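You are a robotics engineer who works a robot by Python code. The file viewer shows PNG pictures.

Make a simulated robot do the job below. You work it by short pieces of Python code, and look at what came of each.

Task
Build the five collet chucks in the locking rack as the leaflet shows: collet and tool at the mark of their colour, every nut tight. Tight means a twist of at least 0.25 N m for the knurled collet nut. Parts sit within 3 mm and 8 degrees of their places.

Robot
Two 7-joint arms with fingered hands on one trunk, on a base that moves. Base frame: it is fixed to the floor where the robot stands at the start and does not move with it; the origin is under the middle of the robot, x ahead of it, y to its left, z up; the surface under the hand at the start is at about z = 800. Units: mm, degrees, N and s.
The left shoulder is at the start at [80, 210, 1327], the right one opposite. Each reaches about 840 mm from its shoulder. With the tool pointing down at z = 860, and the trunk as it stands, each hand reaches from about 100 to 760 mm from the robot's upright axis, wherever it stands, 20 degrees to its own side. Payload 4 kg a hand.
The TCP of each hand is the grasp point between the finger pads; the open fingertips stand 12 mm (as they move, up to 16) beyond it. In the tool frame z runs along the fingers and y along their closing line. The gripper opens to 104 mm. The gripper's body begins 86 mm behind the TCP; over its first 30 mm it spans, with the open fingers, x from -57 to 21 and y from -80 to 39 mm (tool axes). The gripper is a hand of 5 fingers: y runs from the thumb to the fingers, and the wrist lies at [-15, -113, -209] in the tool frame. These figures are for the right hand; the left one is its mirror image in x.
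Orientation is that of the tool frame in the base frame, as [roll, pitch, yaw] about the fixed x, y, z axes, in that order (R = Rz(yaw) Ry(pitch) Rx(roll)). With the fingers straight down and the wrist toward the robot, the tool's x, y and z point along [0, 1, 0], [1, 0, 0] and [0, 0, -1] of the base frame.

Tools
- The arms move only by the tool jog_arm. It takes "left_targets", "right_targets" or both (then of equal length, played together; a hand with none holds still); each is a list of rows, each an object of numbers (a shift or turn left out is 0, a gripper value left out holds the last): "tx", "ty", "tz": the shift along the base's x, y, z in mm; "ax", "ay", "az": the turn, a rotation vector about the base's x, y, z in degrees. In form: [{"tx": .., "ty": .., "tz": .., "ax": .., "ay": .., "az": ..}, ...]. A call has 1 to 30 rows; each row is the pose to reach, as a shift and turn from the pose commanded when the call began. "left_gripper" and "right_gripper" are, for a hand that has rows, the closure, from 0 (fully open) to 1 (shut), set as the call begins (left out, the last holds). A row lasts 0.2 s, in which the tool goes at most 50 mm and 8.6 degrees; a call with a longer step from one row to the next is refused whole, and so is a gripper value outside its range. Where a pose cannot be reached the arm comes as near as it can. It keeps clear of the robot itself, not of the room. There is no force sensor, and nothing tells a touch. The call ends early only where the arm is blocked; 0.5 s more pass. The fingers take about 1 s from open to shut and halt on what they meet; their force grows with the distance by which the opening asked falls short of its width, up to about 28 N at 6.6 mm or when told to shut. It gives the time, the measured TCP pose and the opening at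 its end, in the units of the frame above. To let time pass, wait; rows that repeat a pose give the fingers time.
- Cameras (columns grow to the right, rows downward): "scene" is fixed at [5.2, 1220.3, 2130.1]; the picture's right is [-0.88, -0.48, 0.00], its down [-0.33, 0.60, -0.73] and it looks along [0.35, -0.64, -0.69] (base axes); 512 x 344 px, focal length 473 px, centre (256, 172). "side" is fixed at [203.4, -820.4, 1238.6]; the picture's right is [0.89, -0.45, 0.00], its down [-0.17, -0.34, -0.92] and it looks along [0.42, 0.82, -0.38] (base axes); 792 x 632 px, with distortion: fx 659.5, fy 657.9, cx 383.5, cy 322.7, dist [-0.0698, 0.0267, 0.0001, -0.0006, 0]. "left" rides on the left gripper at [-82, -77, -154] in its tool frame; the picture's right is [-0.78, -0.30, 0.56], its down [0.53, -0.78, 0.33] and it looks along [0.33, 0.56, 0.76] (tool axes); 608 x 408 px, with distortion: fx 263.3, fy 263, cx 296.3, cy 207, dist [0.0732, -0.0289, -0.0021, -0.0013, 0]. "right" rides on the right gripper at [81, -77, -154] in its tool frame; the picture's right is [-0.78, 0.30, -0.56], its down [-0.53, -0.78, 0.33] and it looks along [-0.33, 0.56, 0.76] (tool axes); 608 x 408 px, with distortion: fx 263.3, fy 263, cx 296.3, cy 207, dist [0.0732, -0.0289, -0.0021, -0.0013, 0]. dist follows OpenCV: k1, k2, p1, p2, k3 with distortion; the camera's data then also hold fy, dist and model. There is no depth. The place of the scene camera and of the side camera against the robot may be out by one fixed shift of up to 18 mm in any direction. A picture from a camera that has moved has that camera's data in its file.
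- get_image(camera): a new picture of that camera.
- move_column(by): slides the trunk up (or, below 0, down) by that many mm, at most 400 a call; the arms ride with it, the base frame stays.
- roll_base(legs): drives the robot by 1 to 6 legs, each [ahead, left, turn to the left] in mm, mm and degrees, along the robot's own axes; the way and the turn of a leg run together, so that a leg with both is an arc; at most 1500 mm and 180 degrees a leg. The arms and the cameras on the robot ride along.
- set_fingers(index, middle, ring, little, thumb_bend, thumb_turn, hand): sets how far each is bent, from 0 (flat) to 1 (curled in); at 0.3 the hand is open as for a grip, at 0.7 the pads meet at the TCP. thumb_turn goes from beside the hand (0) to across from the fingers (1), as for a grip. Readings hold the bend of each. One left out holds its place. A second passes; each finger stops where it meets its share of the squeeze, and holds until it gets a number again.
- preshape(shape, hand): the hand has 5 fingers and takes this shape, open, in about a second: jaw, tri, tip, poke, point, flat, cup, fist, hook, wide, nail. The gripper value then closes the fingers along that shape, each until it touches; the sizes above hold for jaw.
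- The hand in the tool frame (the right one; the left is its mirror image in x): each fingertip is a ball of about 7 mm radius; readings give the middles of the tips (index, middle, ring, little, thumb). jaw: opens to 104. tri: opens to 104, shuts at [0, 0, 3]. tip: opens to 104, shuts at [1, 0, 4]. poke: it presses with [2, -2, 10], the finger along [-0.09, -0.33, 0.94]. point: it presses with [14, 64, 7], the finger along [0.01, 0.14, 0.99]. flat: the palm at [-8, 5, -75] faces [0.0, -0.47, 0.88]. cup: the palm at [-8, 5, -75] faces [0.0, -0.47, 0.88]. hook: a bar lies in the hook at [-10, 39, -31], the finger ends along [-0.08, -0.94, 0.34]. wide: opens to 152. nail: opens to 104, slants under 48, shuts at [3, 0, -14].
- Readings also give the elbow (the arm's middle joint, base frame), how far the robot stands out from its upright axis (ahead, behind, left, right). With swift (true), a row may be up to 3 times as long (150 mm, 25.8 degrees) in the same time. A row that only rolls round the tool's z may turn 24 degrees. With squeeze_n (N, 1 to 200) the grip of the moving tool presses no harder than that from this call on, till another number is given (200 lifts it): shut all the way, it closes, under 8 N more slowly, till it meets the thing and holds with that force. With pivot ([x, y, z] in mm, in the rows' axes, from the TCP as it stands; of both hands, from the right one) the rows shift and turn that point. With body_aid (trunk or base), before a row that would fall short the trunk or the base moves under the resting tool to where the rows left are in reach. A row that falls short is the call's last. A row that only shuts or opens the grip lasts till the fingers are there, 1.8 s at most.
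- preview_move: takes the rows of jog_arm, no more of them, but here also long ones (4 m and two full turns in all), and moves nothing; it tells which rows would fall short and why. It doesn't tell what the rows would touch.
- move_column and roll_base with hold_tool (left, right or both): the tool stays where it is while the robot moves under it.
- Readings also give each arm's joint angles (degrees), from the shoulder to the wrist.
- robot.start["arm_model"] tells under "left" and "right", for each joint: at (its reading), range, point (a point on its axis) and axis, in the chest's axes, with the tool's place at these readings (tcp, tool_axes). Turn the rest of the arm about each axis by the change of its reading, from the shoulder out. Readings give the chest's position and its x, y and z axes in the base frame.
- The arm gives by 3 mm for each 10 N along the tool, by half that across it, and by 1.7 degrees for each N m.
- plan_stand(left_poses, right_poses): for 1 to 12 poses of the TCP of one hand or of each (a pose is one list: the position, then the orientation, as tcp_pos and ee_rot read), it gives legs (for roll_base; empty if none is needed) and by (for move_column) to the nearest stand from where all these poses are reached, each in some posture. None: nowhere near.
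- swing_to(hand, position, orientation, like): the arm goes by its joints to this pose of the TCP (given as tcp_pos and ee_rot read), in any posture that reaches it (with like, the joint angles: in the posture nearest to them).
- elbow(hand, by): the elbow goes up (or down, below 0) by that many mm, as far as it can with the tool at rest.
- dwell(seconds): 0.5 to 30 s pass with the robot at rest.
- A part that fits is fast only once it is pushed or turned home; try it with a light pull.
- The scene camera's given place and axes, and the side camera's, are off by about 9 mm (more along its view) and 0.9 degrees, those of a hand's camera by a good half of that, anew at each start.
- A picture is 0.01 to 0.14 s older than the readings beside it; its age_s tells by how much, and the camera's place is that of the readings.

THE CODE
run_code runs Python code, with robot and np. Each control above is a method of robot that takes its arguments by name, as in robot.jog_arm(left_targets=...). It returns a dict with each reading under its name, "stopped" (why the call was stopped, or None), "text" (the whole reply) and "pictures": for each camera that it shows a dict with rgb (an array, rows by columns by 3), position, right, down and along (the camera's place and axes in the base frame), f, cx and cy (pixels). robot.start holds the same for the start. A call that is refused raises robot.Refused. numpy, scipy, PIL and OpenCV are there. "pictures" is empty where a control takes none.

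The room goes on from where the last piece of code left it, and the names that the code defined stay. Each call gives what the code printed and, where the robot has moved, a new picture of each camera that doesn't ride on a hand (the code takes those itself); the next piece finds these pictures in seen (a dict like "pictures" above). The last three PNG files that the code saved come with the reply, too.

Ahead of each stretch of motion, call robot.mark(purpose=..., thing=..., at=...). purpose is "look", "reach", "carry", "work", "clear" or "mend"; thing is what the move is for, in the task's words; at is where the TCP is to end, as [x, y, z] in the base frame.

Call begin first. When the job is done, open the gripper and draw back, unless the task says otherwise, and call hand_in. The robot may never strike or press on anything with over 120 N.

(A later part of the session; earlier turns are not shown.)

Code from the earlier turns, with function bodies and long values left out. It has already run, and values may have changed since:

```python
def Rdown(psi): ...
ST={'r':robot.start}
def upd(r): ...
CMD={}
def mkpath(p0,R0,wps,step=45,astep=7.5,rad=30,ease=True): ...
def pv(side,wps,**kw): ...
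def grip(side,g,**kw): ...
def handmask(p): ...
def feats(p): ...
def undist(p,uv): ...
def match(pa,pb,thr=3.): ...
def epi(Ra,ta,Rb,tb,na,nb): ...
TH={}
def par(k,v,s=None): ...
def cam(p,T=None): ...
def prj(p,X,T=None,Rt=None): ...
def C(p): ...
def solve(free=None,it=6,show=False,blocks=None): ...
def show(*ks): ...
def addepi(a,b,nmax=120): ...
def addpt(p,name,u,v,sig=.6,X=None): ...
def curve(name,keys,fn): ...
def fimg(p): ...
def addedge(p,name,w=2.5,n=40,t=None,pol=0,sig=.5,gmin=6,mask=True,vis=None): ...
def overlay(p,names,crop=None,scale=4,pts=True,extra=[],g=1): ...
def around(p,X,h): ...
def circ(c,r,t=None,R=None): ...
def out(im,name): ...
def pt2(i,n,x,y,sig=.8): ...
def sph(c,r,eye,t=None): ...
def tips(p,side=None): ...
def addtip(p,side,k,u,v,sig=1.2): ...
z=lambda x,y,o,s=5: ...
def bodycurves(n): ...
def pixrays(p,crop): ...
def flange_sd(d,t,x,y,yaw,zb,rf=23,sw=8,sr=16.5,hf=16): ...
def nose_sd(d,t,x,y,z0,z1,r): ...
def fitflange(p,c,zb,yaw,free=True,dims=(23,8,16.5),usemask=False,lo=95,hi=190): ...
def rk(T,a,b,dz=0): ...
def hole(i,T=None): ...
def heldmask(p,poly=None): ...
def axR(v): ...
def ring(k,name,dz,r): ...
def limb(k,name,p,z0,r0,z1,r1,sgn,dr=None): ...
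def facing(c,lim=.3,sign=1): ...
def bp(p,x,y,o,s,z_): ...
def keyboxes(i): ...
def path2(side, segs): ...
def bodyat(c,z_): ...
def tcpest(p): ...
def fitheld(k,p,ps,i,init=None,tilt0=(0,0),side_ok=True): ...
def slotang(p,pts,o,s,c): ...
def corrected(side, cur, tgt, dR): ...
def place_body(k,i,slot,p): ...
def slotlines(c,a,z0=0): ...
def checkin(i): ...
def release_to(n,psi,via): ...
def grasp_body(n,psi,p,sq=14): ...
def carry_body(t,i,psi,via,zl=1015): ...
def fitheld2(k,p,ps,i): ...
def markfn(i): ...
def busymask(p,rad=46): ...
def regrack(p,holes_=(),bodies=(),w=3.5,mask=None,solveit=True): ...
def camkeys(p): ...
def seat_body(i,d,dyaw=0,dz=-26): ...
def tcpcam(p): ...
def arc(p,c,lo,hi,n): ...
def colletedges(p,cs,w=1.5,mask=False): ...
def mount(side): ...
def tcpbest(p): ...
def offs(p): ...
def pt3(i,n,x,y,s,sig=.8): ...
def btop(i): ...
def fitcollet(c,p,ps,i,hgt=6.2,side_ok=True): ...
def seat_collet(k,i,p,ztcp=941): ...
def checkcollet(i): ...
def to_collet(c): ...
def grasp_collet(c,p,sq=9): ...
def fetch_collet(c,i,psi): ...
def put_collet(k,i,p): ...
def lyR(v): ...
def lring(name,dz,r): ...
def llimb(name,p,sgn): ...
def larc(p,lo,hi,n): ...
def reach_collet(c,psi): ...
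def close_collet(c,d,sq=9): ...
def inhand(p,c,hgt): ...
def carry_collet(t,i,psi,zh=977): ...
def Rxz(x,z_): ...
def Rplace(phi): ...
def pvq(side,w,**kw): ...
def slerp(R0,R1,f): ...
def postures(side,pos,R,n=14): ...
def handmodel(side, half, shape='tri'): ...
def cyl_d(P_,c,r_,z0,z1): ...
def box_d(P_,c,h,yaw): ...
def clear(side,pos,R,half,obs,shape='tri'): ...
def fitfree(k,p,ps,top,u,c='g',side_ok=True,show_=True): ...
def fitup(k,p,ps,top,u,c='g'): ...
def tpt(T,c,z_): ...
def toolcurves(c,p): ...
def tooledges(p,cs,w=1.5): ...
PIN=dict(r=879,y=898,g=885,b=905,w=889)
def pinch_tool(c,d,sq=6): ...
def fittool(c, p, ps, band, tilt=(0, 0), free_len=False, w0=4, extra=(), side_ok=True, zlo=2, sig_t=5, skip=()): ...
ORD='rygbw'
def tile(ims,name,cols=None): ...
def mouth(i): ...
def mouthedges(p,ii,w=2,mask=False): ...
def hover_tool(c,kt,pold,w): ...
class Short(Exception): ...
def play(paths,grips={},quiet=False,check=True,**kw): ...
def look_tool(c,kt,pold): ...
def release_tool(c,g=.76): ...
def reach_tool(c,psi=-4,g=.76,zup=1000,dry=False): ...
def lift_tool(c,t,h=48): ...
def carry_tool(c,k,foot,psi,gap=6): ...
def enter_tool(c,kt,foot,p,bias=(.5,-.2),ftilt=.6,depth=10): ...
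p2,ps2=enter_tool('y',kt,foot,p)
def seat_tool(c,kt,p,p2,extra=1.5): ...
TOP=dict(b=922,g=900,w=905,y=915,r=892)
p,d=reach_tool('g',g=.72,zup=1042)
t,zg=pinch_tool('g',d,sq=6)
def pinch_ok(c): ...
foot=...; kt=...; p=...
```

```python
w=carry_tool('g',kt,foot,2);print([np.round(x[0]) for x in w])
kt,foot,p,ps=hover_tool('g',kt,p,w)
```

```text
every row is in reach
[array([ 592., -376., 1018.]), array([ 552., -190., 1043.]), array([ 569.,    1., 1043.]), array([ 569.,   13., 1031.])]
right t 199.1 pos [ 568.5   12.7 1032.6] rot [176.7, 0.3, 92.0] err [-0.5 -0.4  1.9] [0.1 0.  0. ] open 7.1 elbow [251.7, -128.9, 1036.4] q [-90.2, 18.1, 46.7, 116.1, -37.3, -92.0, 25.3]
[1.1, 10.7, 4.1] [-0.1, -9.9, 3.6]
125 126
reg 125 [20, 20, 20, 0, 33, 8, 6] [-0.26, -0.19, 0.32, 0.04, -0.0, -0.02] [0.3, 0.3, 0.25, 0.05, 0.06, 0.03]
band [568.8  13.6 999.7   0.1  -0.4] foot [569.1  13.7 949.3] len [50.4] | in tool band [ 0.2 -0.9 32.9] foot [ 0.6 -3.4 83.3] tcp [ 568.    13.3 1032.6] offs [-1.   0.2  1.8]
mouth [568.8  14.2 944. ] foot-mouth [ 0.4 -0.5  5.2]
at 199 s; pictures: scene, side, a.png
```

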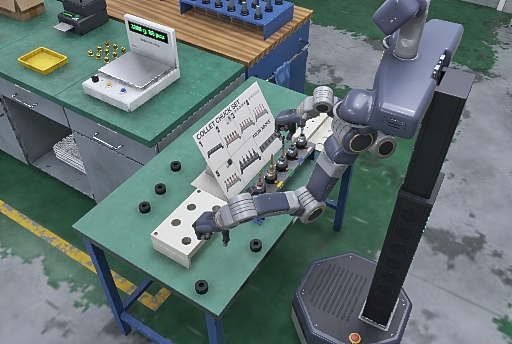

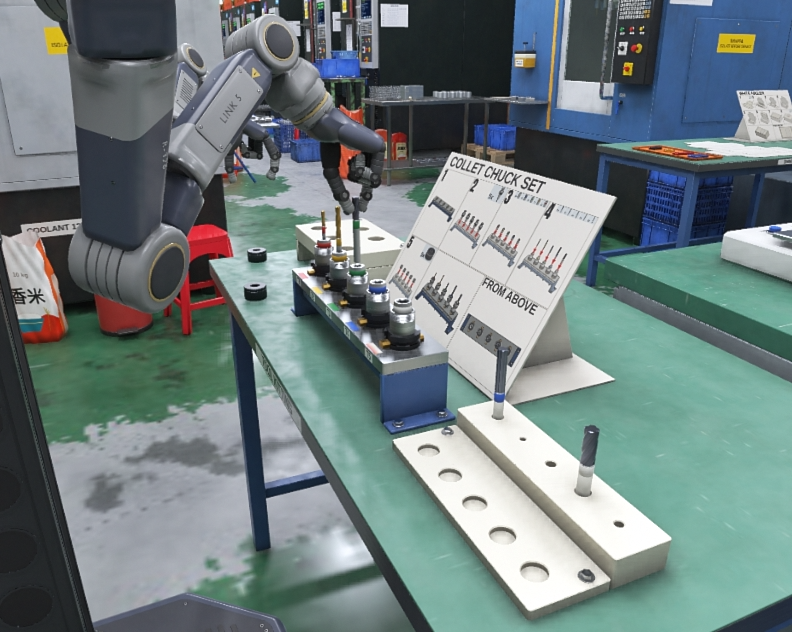

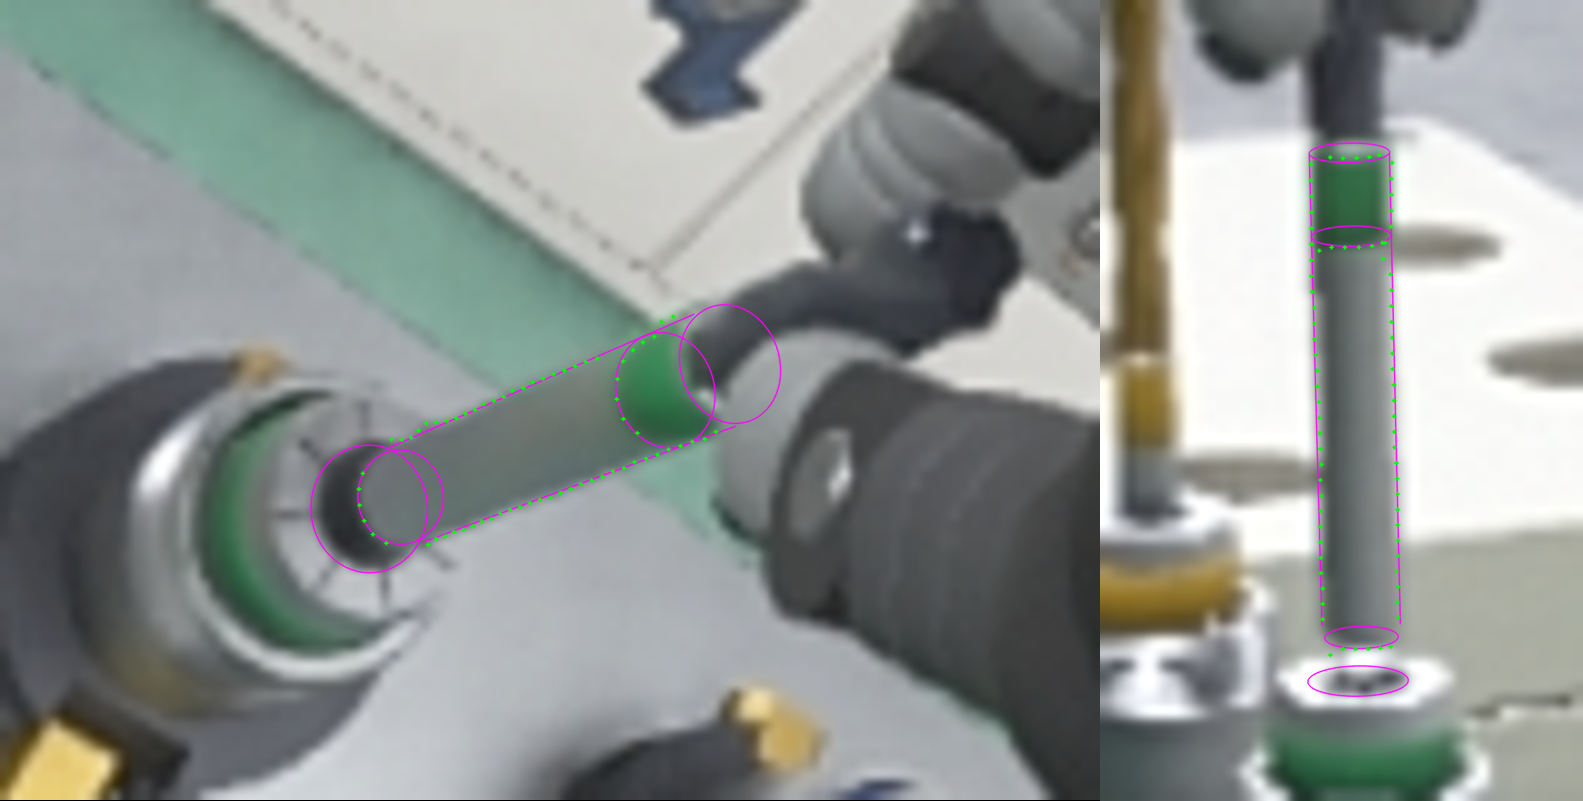

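```python
p2,ps2=enter_tool('g',kt,foot,p,ftilt=0)
```

```text
right t 200.5 pos [ 569.    14.6 1016.6] rot [176.7, 0.3, 92.0] err [-0.1  1.2  1.1] [0.1 0.  0. ] open 7.1 elbow [252.5, -146.5, 1033.5] q [-88.5, 14.5, 44.2, 114.8, -35.0, -90.5, 29.0]
[1.1, 10.7, 4.1] [-0.1, -9.9, 3.6]
reg 127 [20, 20, 20, 0, 34, 8, 9] [-1.24, -0.23, 0.83, 0.04, 0.01, -0.0] [0.28, 0.28, 0.22, 0.05, 0.06, 0.03]
band if not slipped [569.7  13.5 984.3] foot [570.   13.5 933.9]
at 201 s; pictures: scene, side, a.png
```

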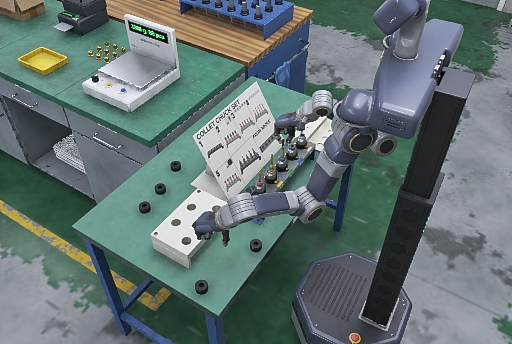

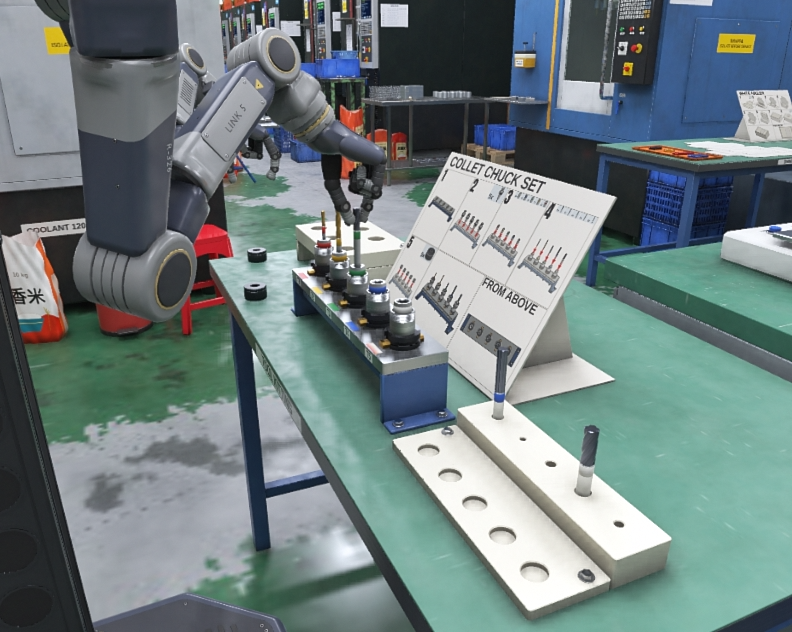

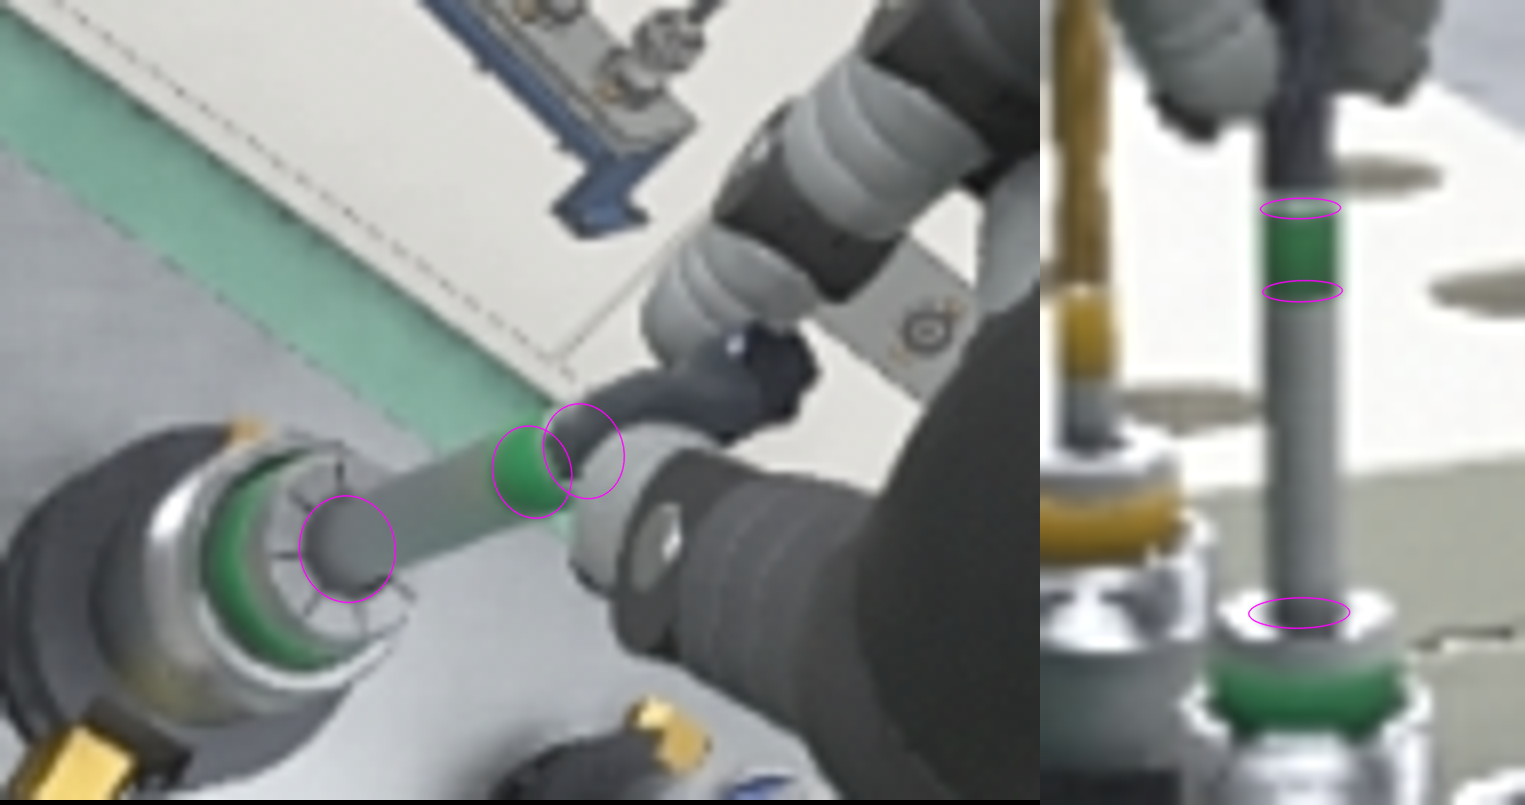

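```python
p3,ps3=seat_tool('g',kt,p,p2)
```

```text
right t 201.9 pos [567.8  14.3 985.5] rot [176.6, 0.3, 92.0] err [-0.8  0.5  1.6] [ 0.1 -0.1  0. ] open 7.1 elbow [253.0, -175.8, 1030.1] q [-90.0, 9.2, 44.1, 112.1, -32.6, -86.3, 35.0]
[1.1, 10.7, 4.1] [-0.1, -9.9, 3.6]
reg 129 [20, 20, 20, 0, 31, 7, 8] [-0.2, -1.4, -0.18, 0.01, -0.01, -0.03] [0.25, 0.25, 0.2, 0.04, 0.06, 0.03]
band if not slipped [568.9  14.  953.8] foot [569.2  14.1 903.4]
at 202 s; pictures: scene, side, a.png
```

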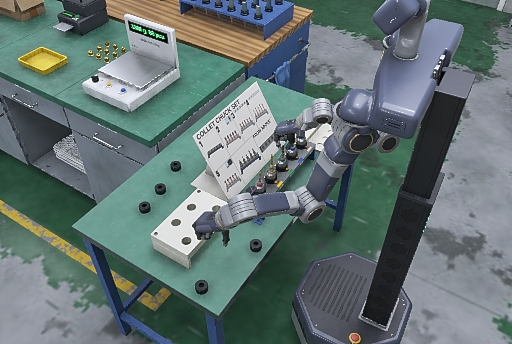

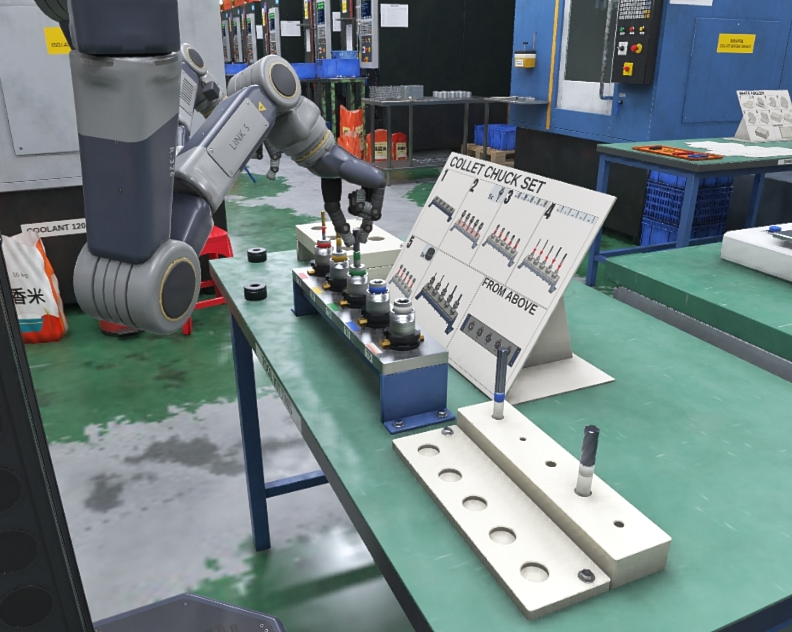

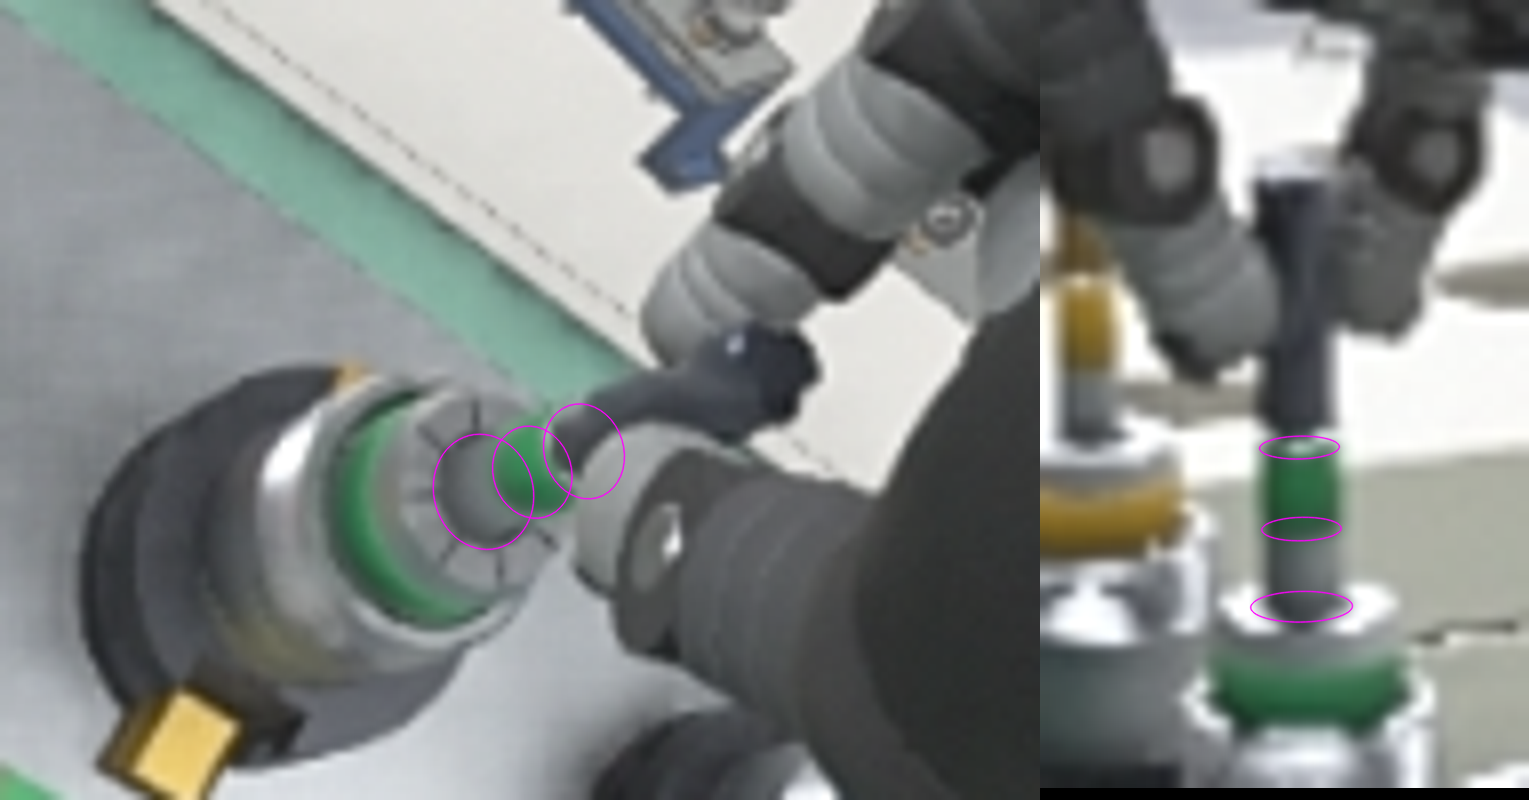

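```python
print(reach_tool('b',zup=1028,dry=True))
release_tool('g',g=.72)
p,d=reach_tool('b',g=.69,zup=1028)
```

```text
every row is in reach
right t 203.5 pos [567.6  14.1 985.3] rot [176.7, 0.4, 91.8] err [-1.   0.3  0.7] [-0.  -0.  -0.2] open 28.9 elbow [253.0, -175.8, 1030.1] q [-90.0, 9.2, 44.1, 112.1, -32.6, -86.4, 35.1]
[0.4, 20.1, 4.1] [-0.7, -21.8, 3.5]
right t 207.3 pos [ 617.1 -275.5  909.5] rot [-180.0, 0.1, 86.1] err [-0.1  0.4  3. ] [-0.1  0.   0.1] open 31.7 elbow [210.1, -267.4, 1035.8] q [-59.3, -13.8, 66.4, 107.8, 12.7, -64.8, 0.2]
[[0.3, 22.5, 4.3], [-8.1, -4.5, -47.6], [-24.4, -6.5, -55.0], [-36.7, -7.9, -61.9], [-0.7, -24.0, 3.0]]
131 [ 0.6  0.6 -0.1  0.  -0.   0. ] [0.3 0.4 0.7 0.1 0.1 0.1] cam [ 616.1 -275.8  908.4] to go [-0.3  0.3 -0.3] in tool [ 0.2 -0.3  0.3]
at 207 s; pictures: scene, side, a.png
```

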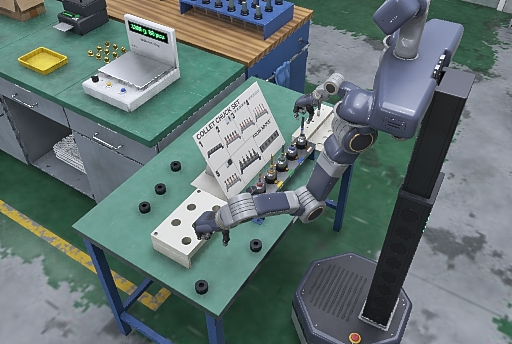

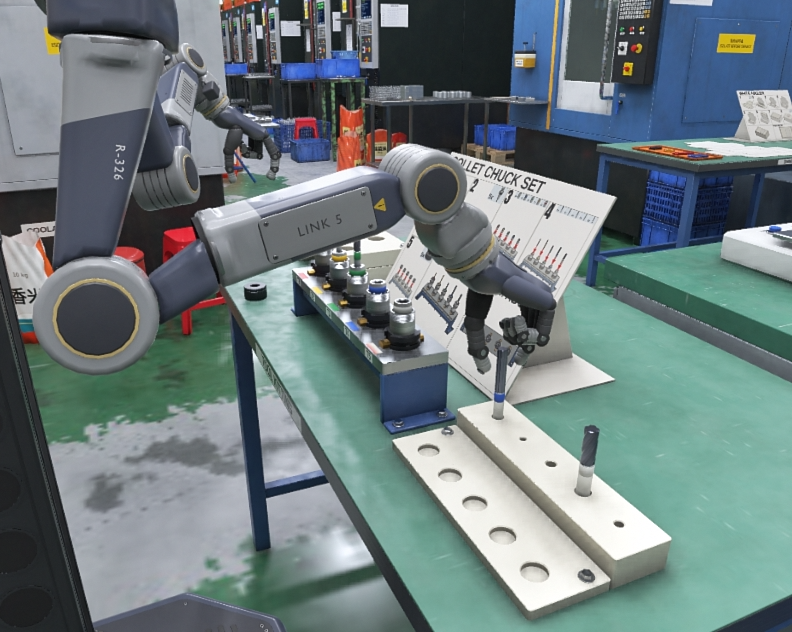

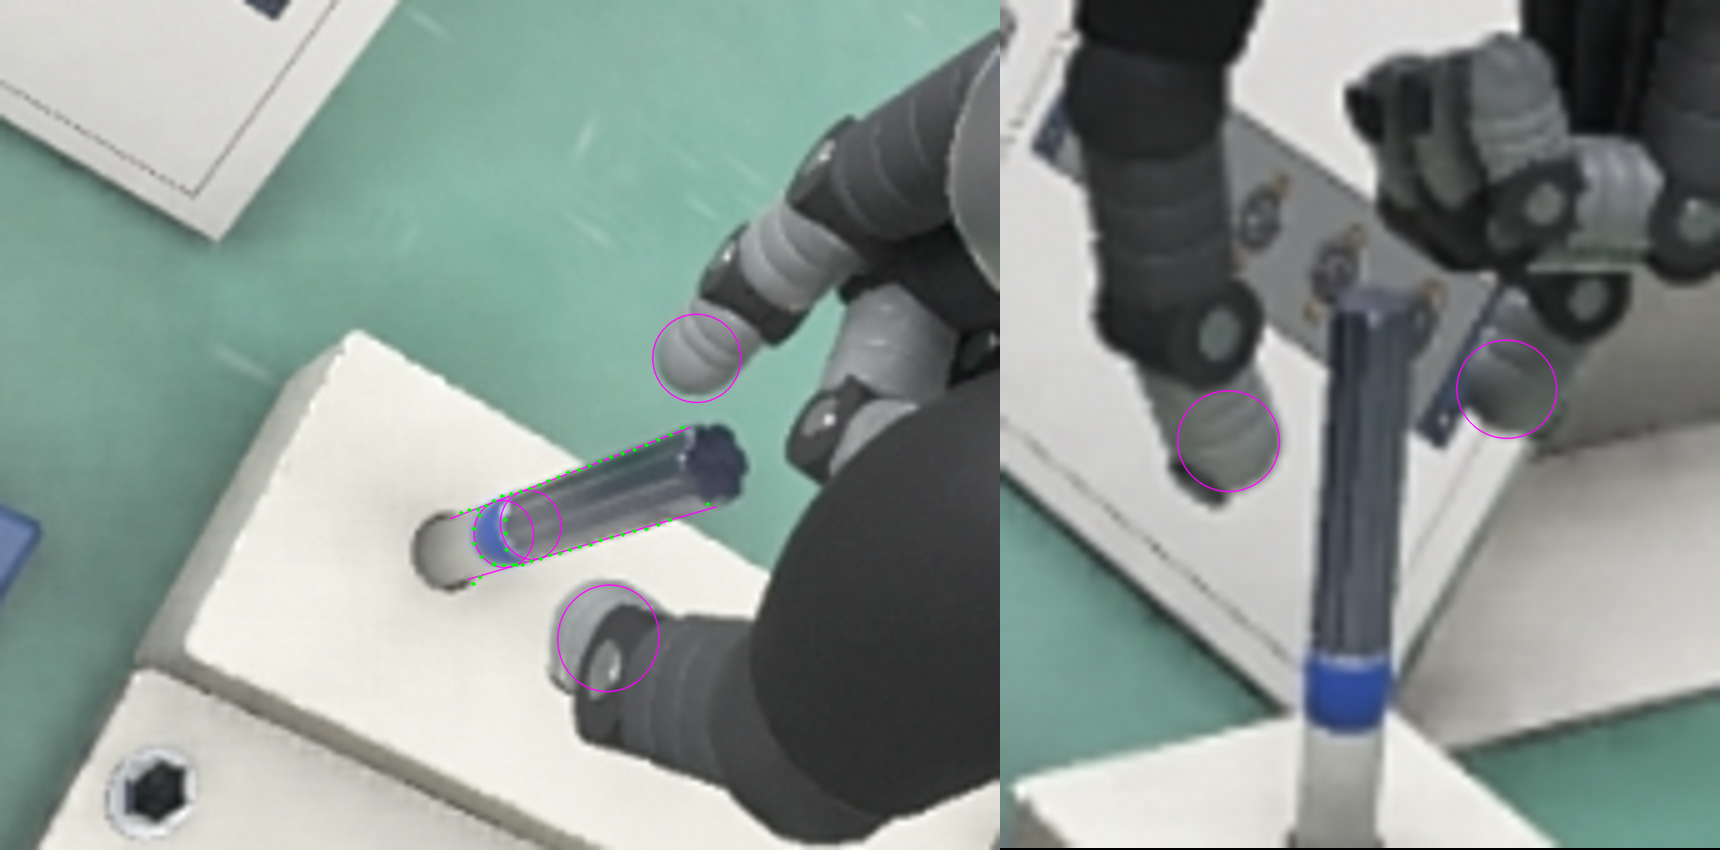

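```python
t,zg=pinch_tool('b',d,sq=7)
if pinch_ok('b'): kt,foot,p,ps=lift_tool('b',t)
```

```text
right t 209.8 pos [ 617.1 -275.5  909.3] rot [-179.8, 0.1, 86.0] err [0.1 0.1 2.9] [-0.1  0.2 -0. ] open 8.3 elbow [210.1, -267.4, 1035.8] q [-59.3, -13.8, 66.3, 107.7, 12.7, -64.8, 0.3]
[1.9, 7.7, 4.1] [-0.4, -14.4, 3.0]
gap 22.246572769754895 exp 22.914139528784077
right t 211.4 pos [ 617.4 -274.7  956.7] rot [-179.8, 0.1, 86.0] err [0.4 0.9 2.3] [-0.1  0.2 -0. ] open 8.3 elbow [241.6, -216.4, 1027.9] q [-65.5, -2.4, 81.3, 114.1, 9.1, -77.3, -10.1]
[1.9, 7.7, 4.1] [-0.4, -14.4, 3.0]
band [ 615.5 -273.6  905.7    0.6   -1.4] foot [ 616.8 -273.1  855.3] len [50.4] | in tool band [ 2.1 -1.8 50.6] foot [  2.8  -0.5 101. ] tcp [ 617.3 -275.3  956.4] offs [0.3 0.3 2. ]
at 211 s; pictures: scene, side, b.png, a.png
```

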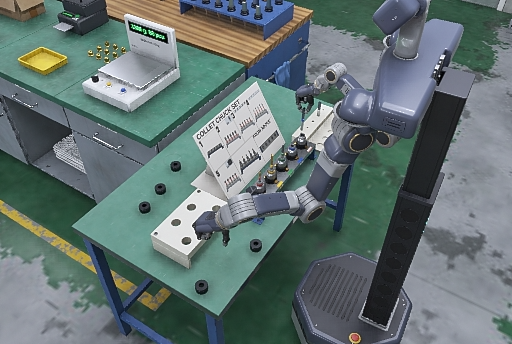

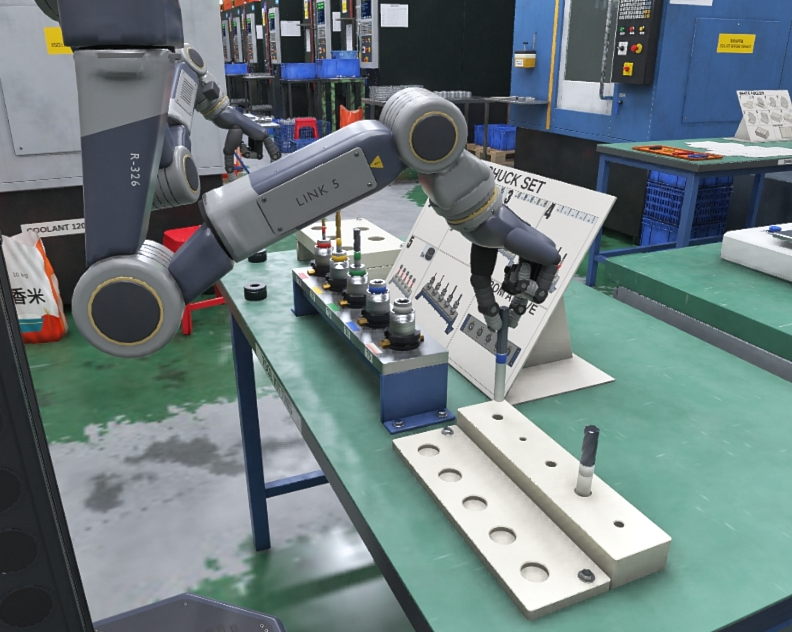

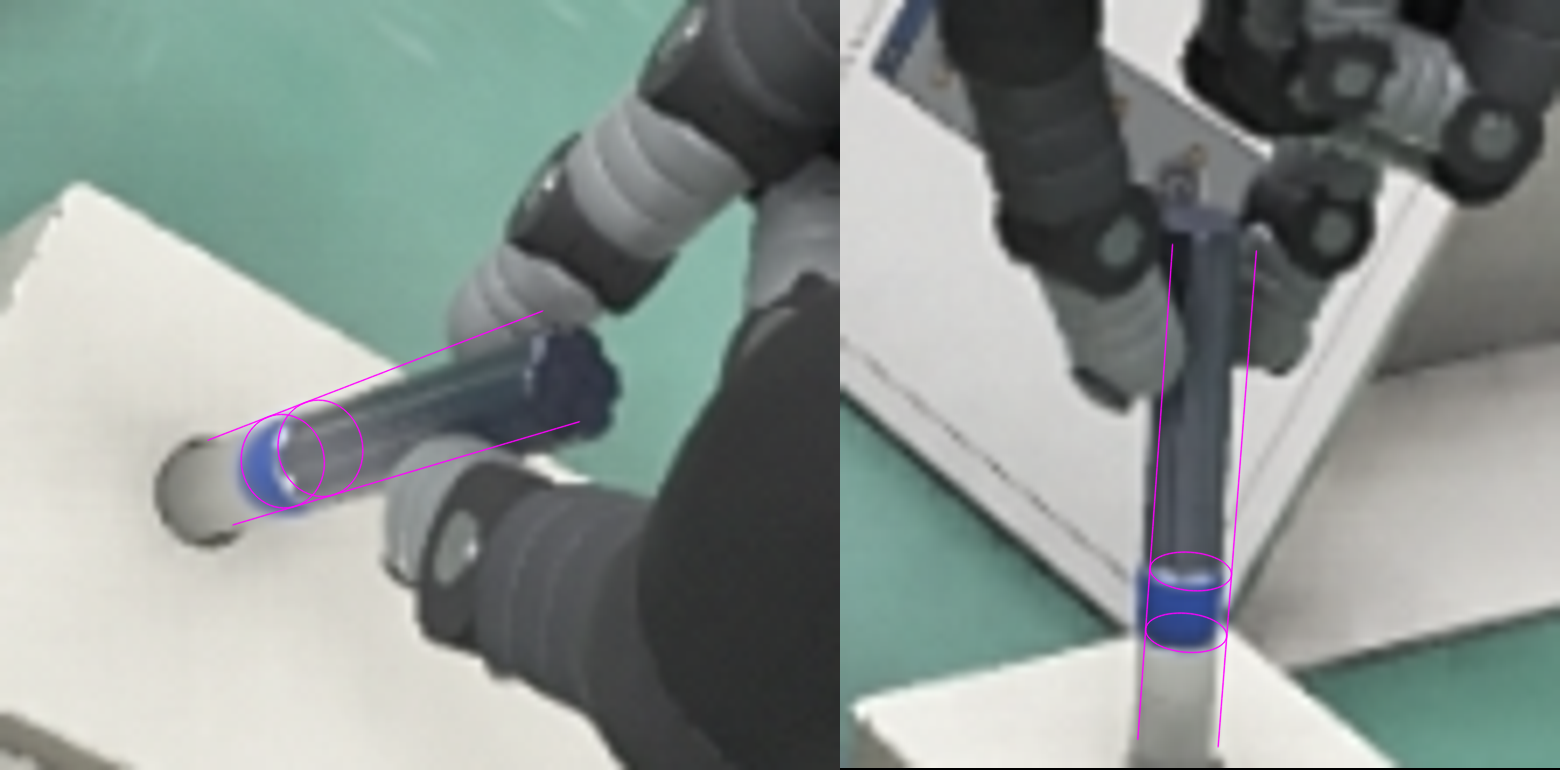

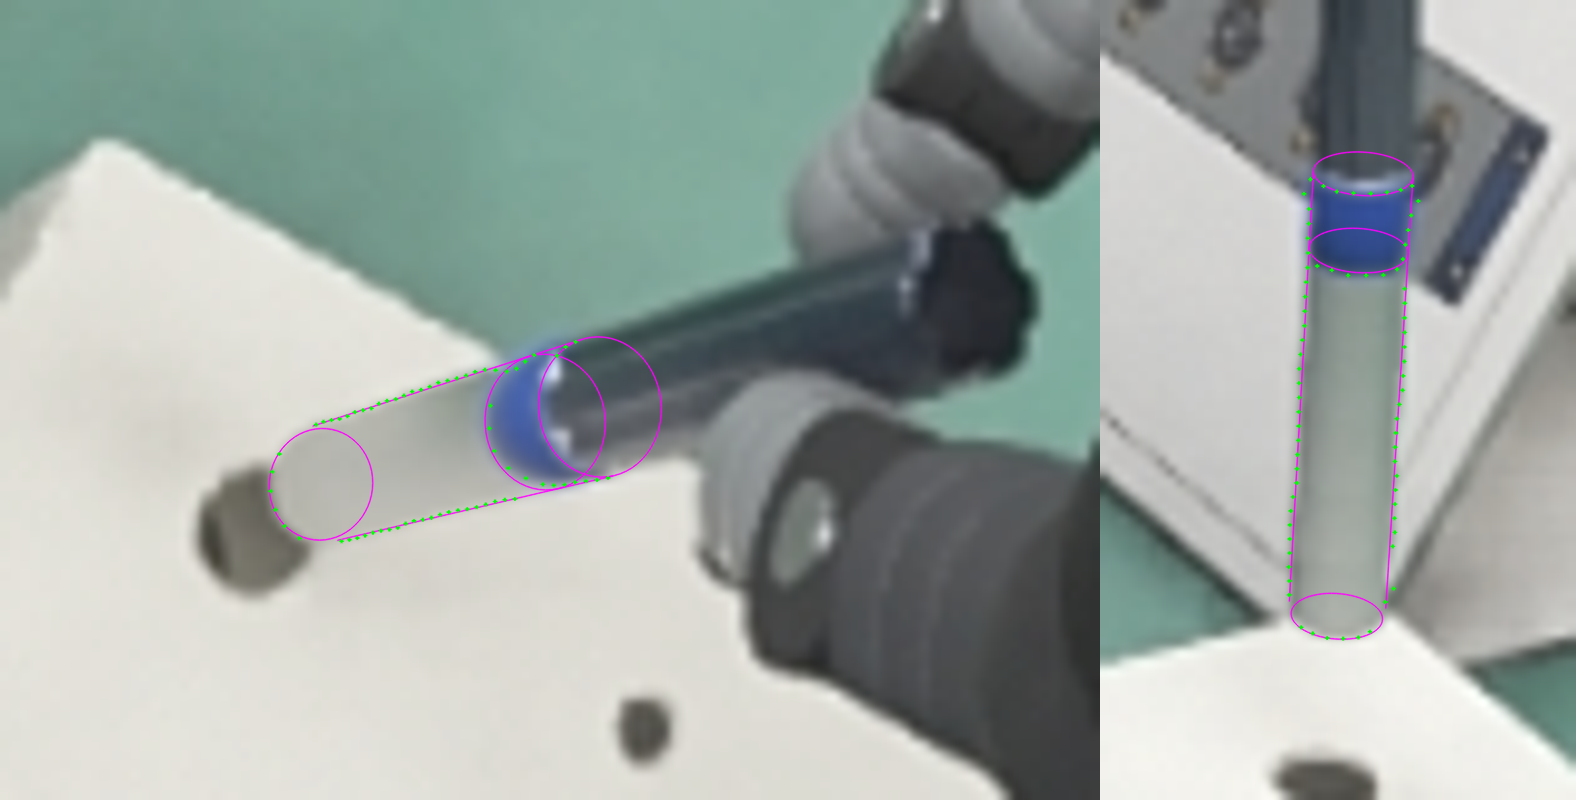

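```python
w=carry_tool('b',kt,foot,-2);print([np.round(x[0]) for x in w])
kt,foot,p,ps=hover_tool('b',kt,p,w)
```

```text
every row is in reach
[array([ 599., -273., 1036.]), array([ 552., -190., 1061.]), array([ 567.,  -77., 1061.]), array([ 567.,  -65., 1049.])]
right t 213.6 pos [ 564.9  -64.6 1054.1] rot [-178.7, 0.6, 88.1] err [-1.7  0.1  4.9] [ 0.1 -0.   0.1] open 6.1 elbow [257.6, -115.1, 1041.2] q [-85.4, 20.2, 55.7, 125.5, -33.7, -100.0, 11.3]
[0.7, 9.1, 4.9] [1.2, -12.4, 3.3]
137 138
reg 137 [0, 20, 20, 20, 26, 0, 0] [0.78, -0.12, -0.08, -0.01, -0.02, -0.02] [0.32, 0.34, 0.42, 0.05, 0.06, 0.04]
band [ 560.9  -64.  1001.3   -1.     3.5] foot [557.9 -64.9 950.9] len [50.4] | in tool band [ 0.4 -3.  52.7] foot [ -0.1  -4.8 103.1] tcp [ 565.1  -64.1 1054. ] offs [-1.6  0.5  4.8]
mouth [564.  -63.2 944. ] foot-mouth [-6.1 -1.8  6.9]
at 214 s; pictures: scene, side, a.png
```

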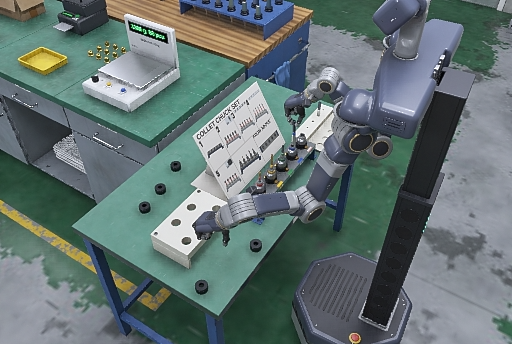

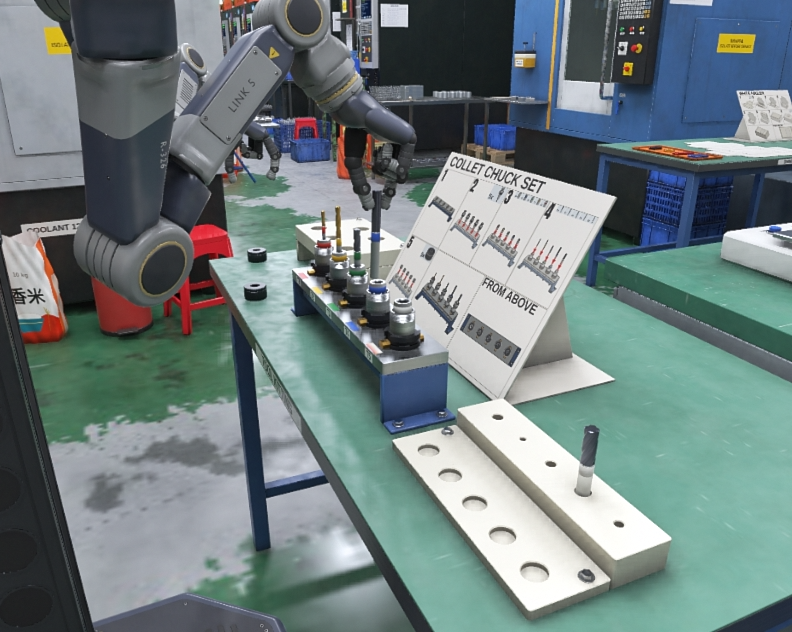

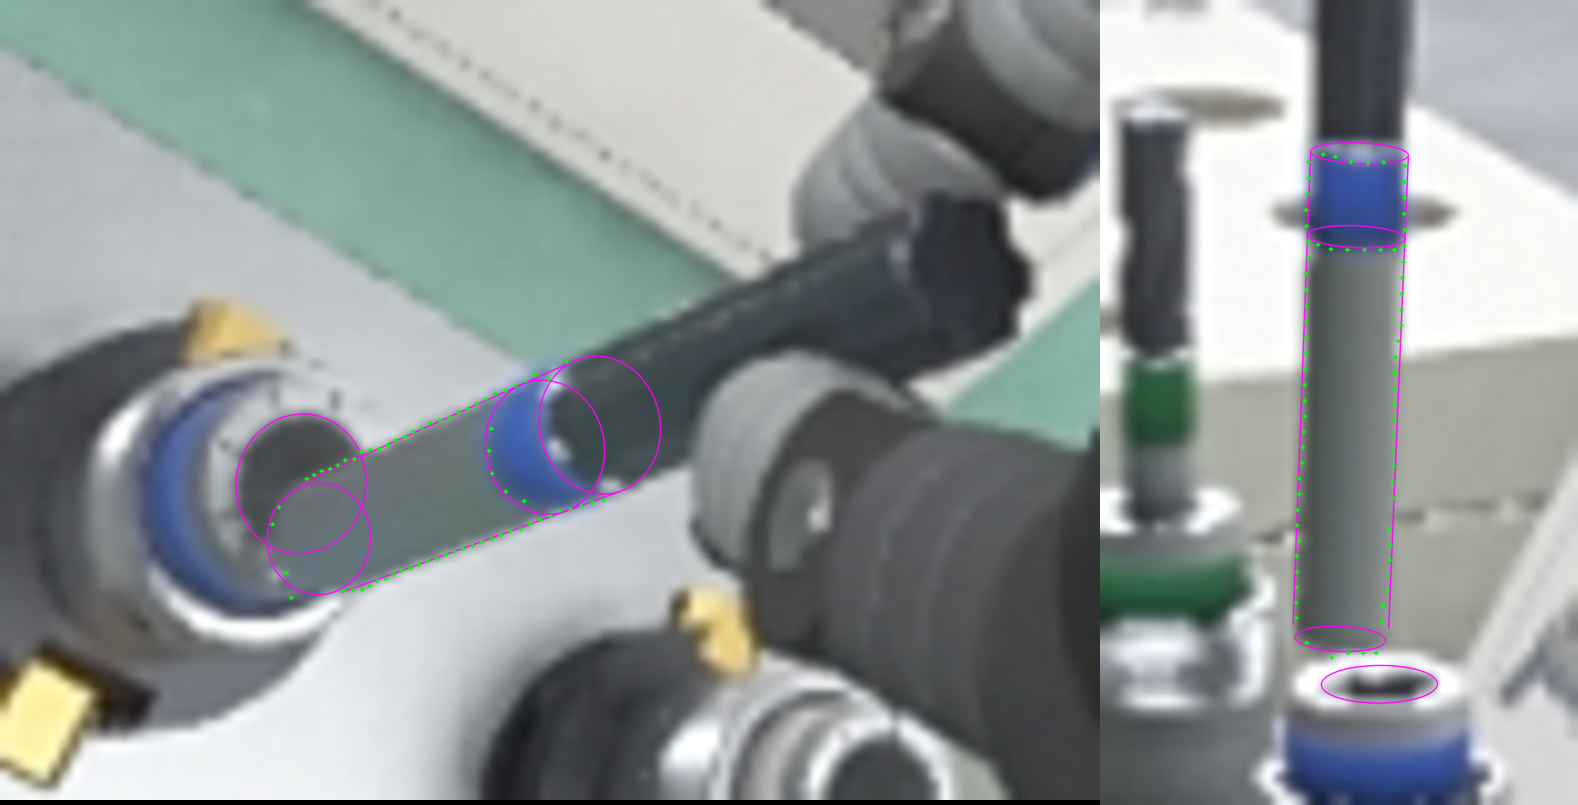

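```python
e2,R2=corrected('right',foot,mouth(3)+[-.5,0,5.5],axR(TH[kt]).T)
r=play({'right':mkpath(*CMD['right'],[(e2,R2)],step=4,astep=2,ease=False)})
kt,foot,p,ps=hover_tool('b',kt,p,None)
```

```text
right t 215.1 pos [ 564.6  -65.3 1051.3] rot [177.8, -0.2, 88.1] err [-1.7 -0.6  3.2] [-0.3 -0.1  0.1] open 6.0 elbow [252.5, -147.9, 1032.6] q [-89.2, 13.9, 56.7, 127.6, -31.0, -97.1, 17.1]
139 140
reg 139 [0, 20, 20, 20, 26, 0, 0] [0.04, 0.66, 0.19, 0.01, -0.0, 0.06] [0.32, 0.33, 0.41, 0.05, 0.06, 0.04]
band [562.4 -64.5 998.8   0.3  -0.1] foot [562.6 -64.2 948.4] len [50.4] | in tool band [ 0.9 -3.9 52.2] foot [  1.   -5.8 102.6] tcp [ 564.4  -65.6 1051.2] offs [-1.8 -0.9  3.1]
mouth [564.  -63.2 944. ] foot-mouth [-1.4 -1.   4.4]
at 215 s; pictures: scene, side, a.png
```

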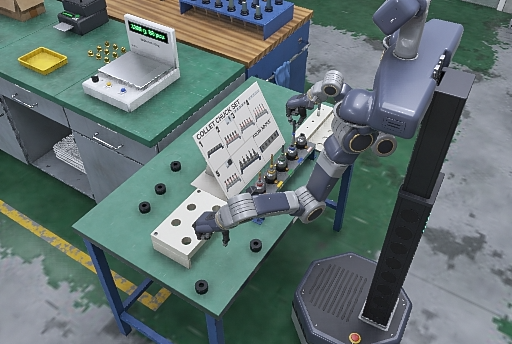

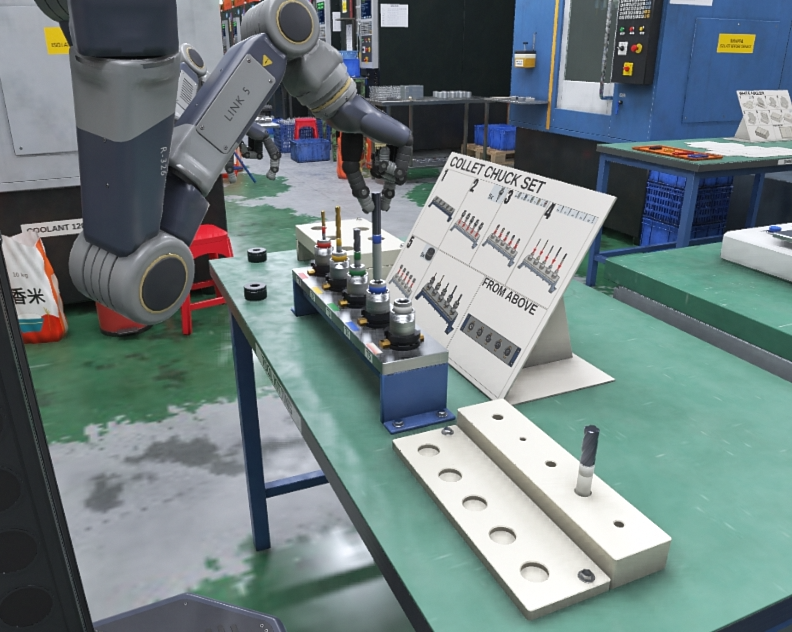

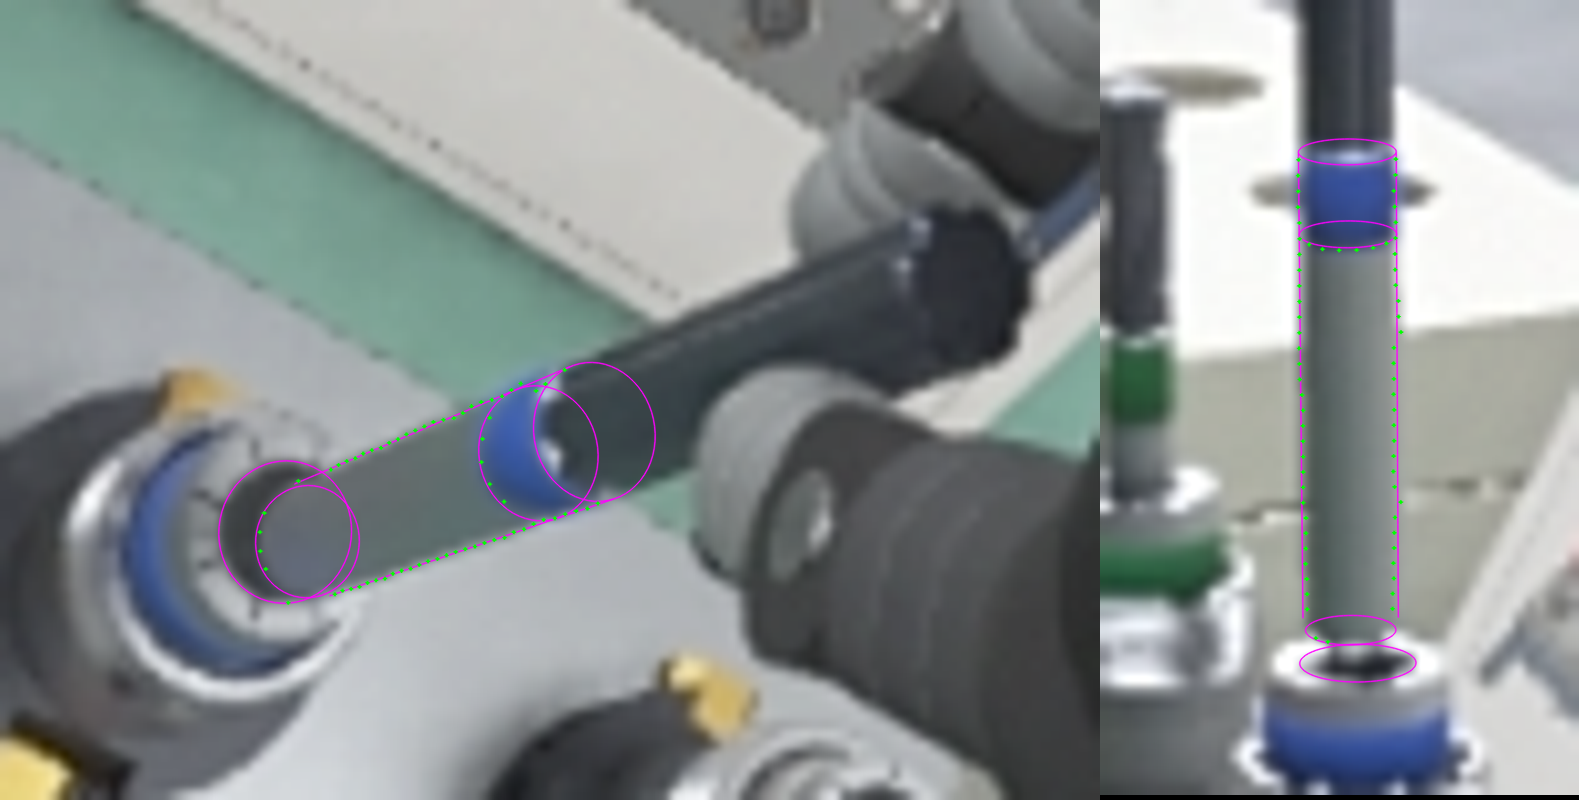

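```python
p2,ps2=enter_tool('b',kt,foot,p,bias=(-.1,-.4),ftilt=0)
```

```text
right t 216.6 pos [ 567.4  -64.3 1037.5] rot [177.8, -0.2, 88.1] err [-0.2 -0.2  3.8] [-0.3 -0.1  0.1] open 6.0 elbow [251.9, -169.1, 1029.3] q [-90.6, 10.1, 57.3, 126.1, -28.7, -95.0, 21.1]
[1.3, 7.9, 4.4] [1.1, -13.7, 2.8]
reg 141 [0, 20, 20, 20, 24, 0, 0] [-0.45, -0.55, -0.34, -0.02, 0.02, -0.01] [0.31, 0.32, 0.38, 0.05, 0.06, 0.04]
band if not slipped [564.7 -63.3 984.5] foot [564.8 -63.  934.1]
at 217 s; pictures: scene, side, a.png
```

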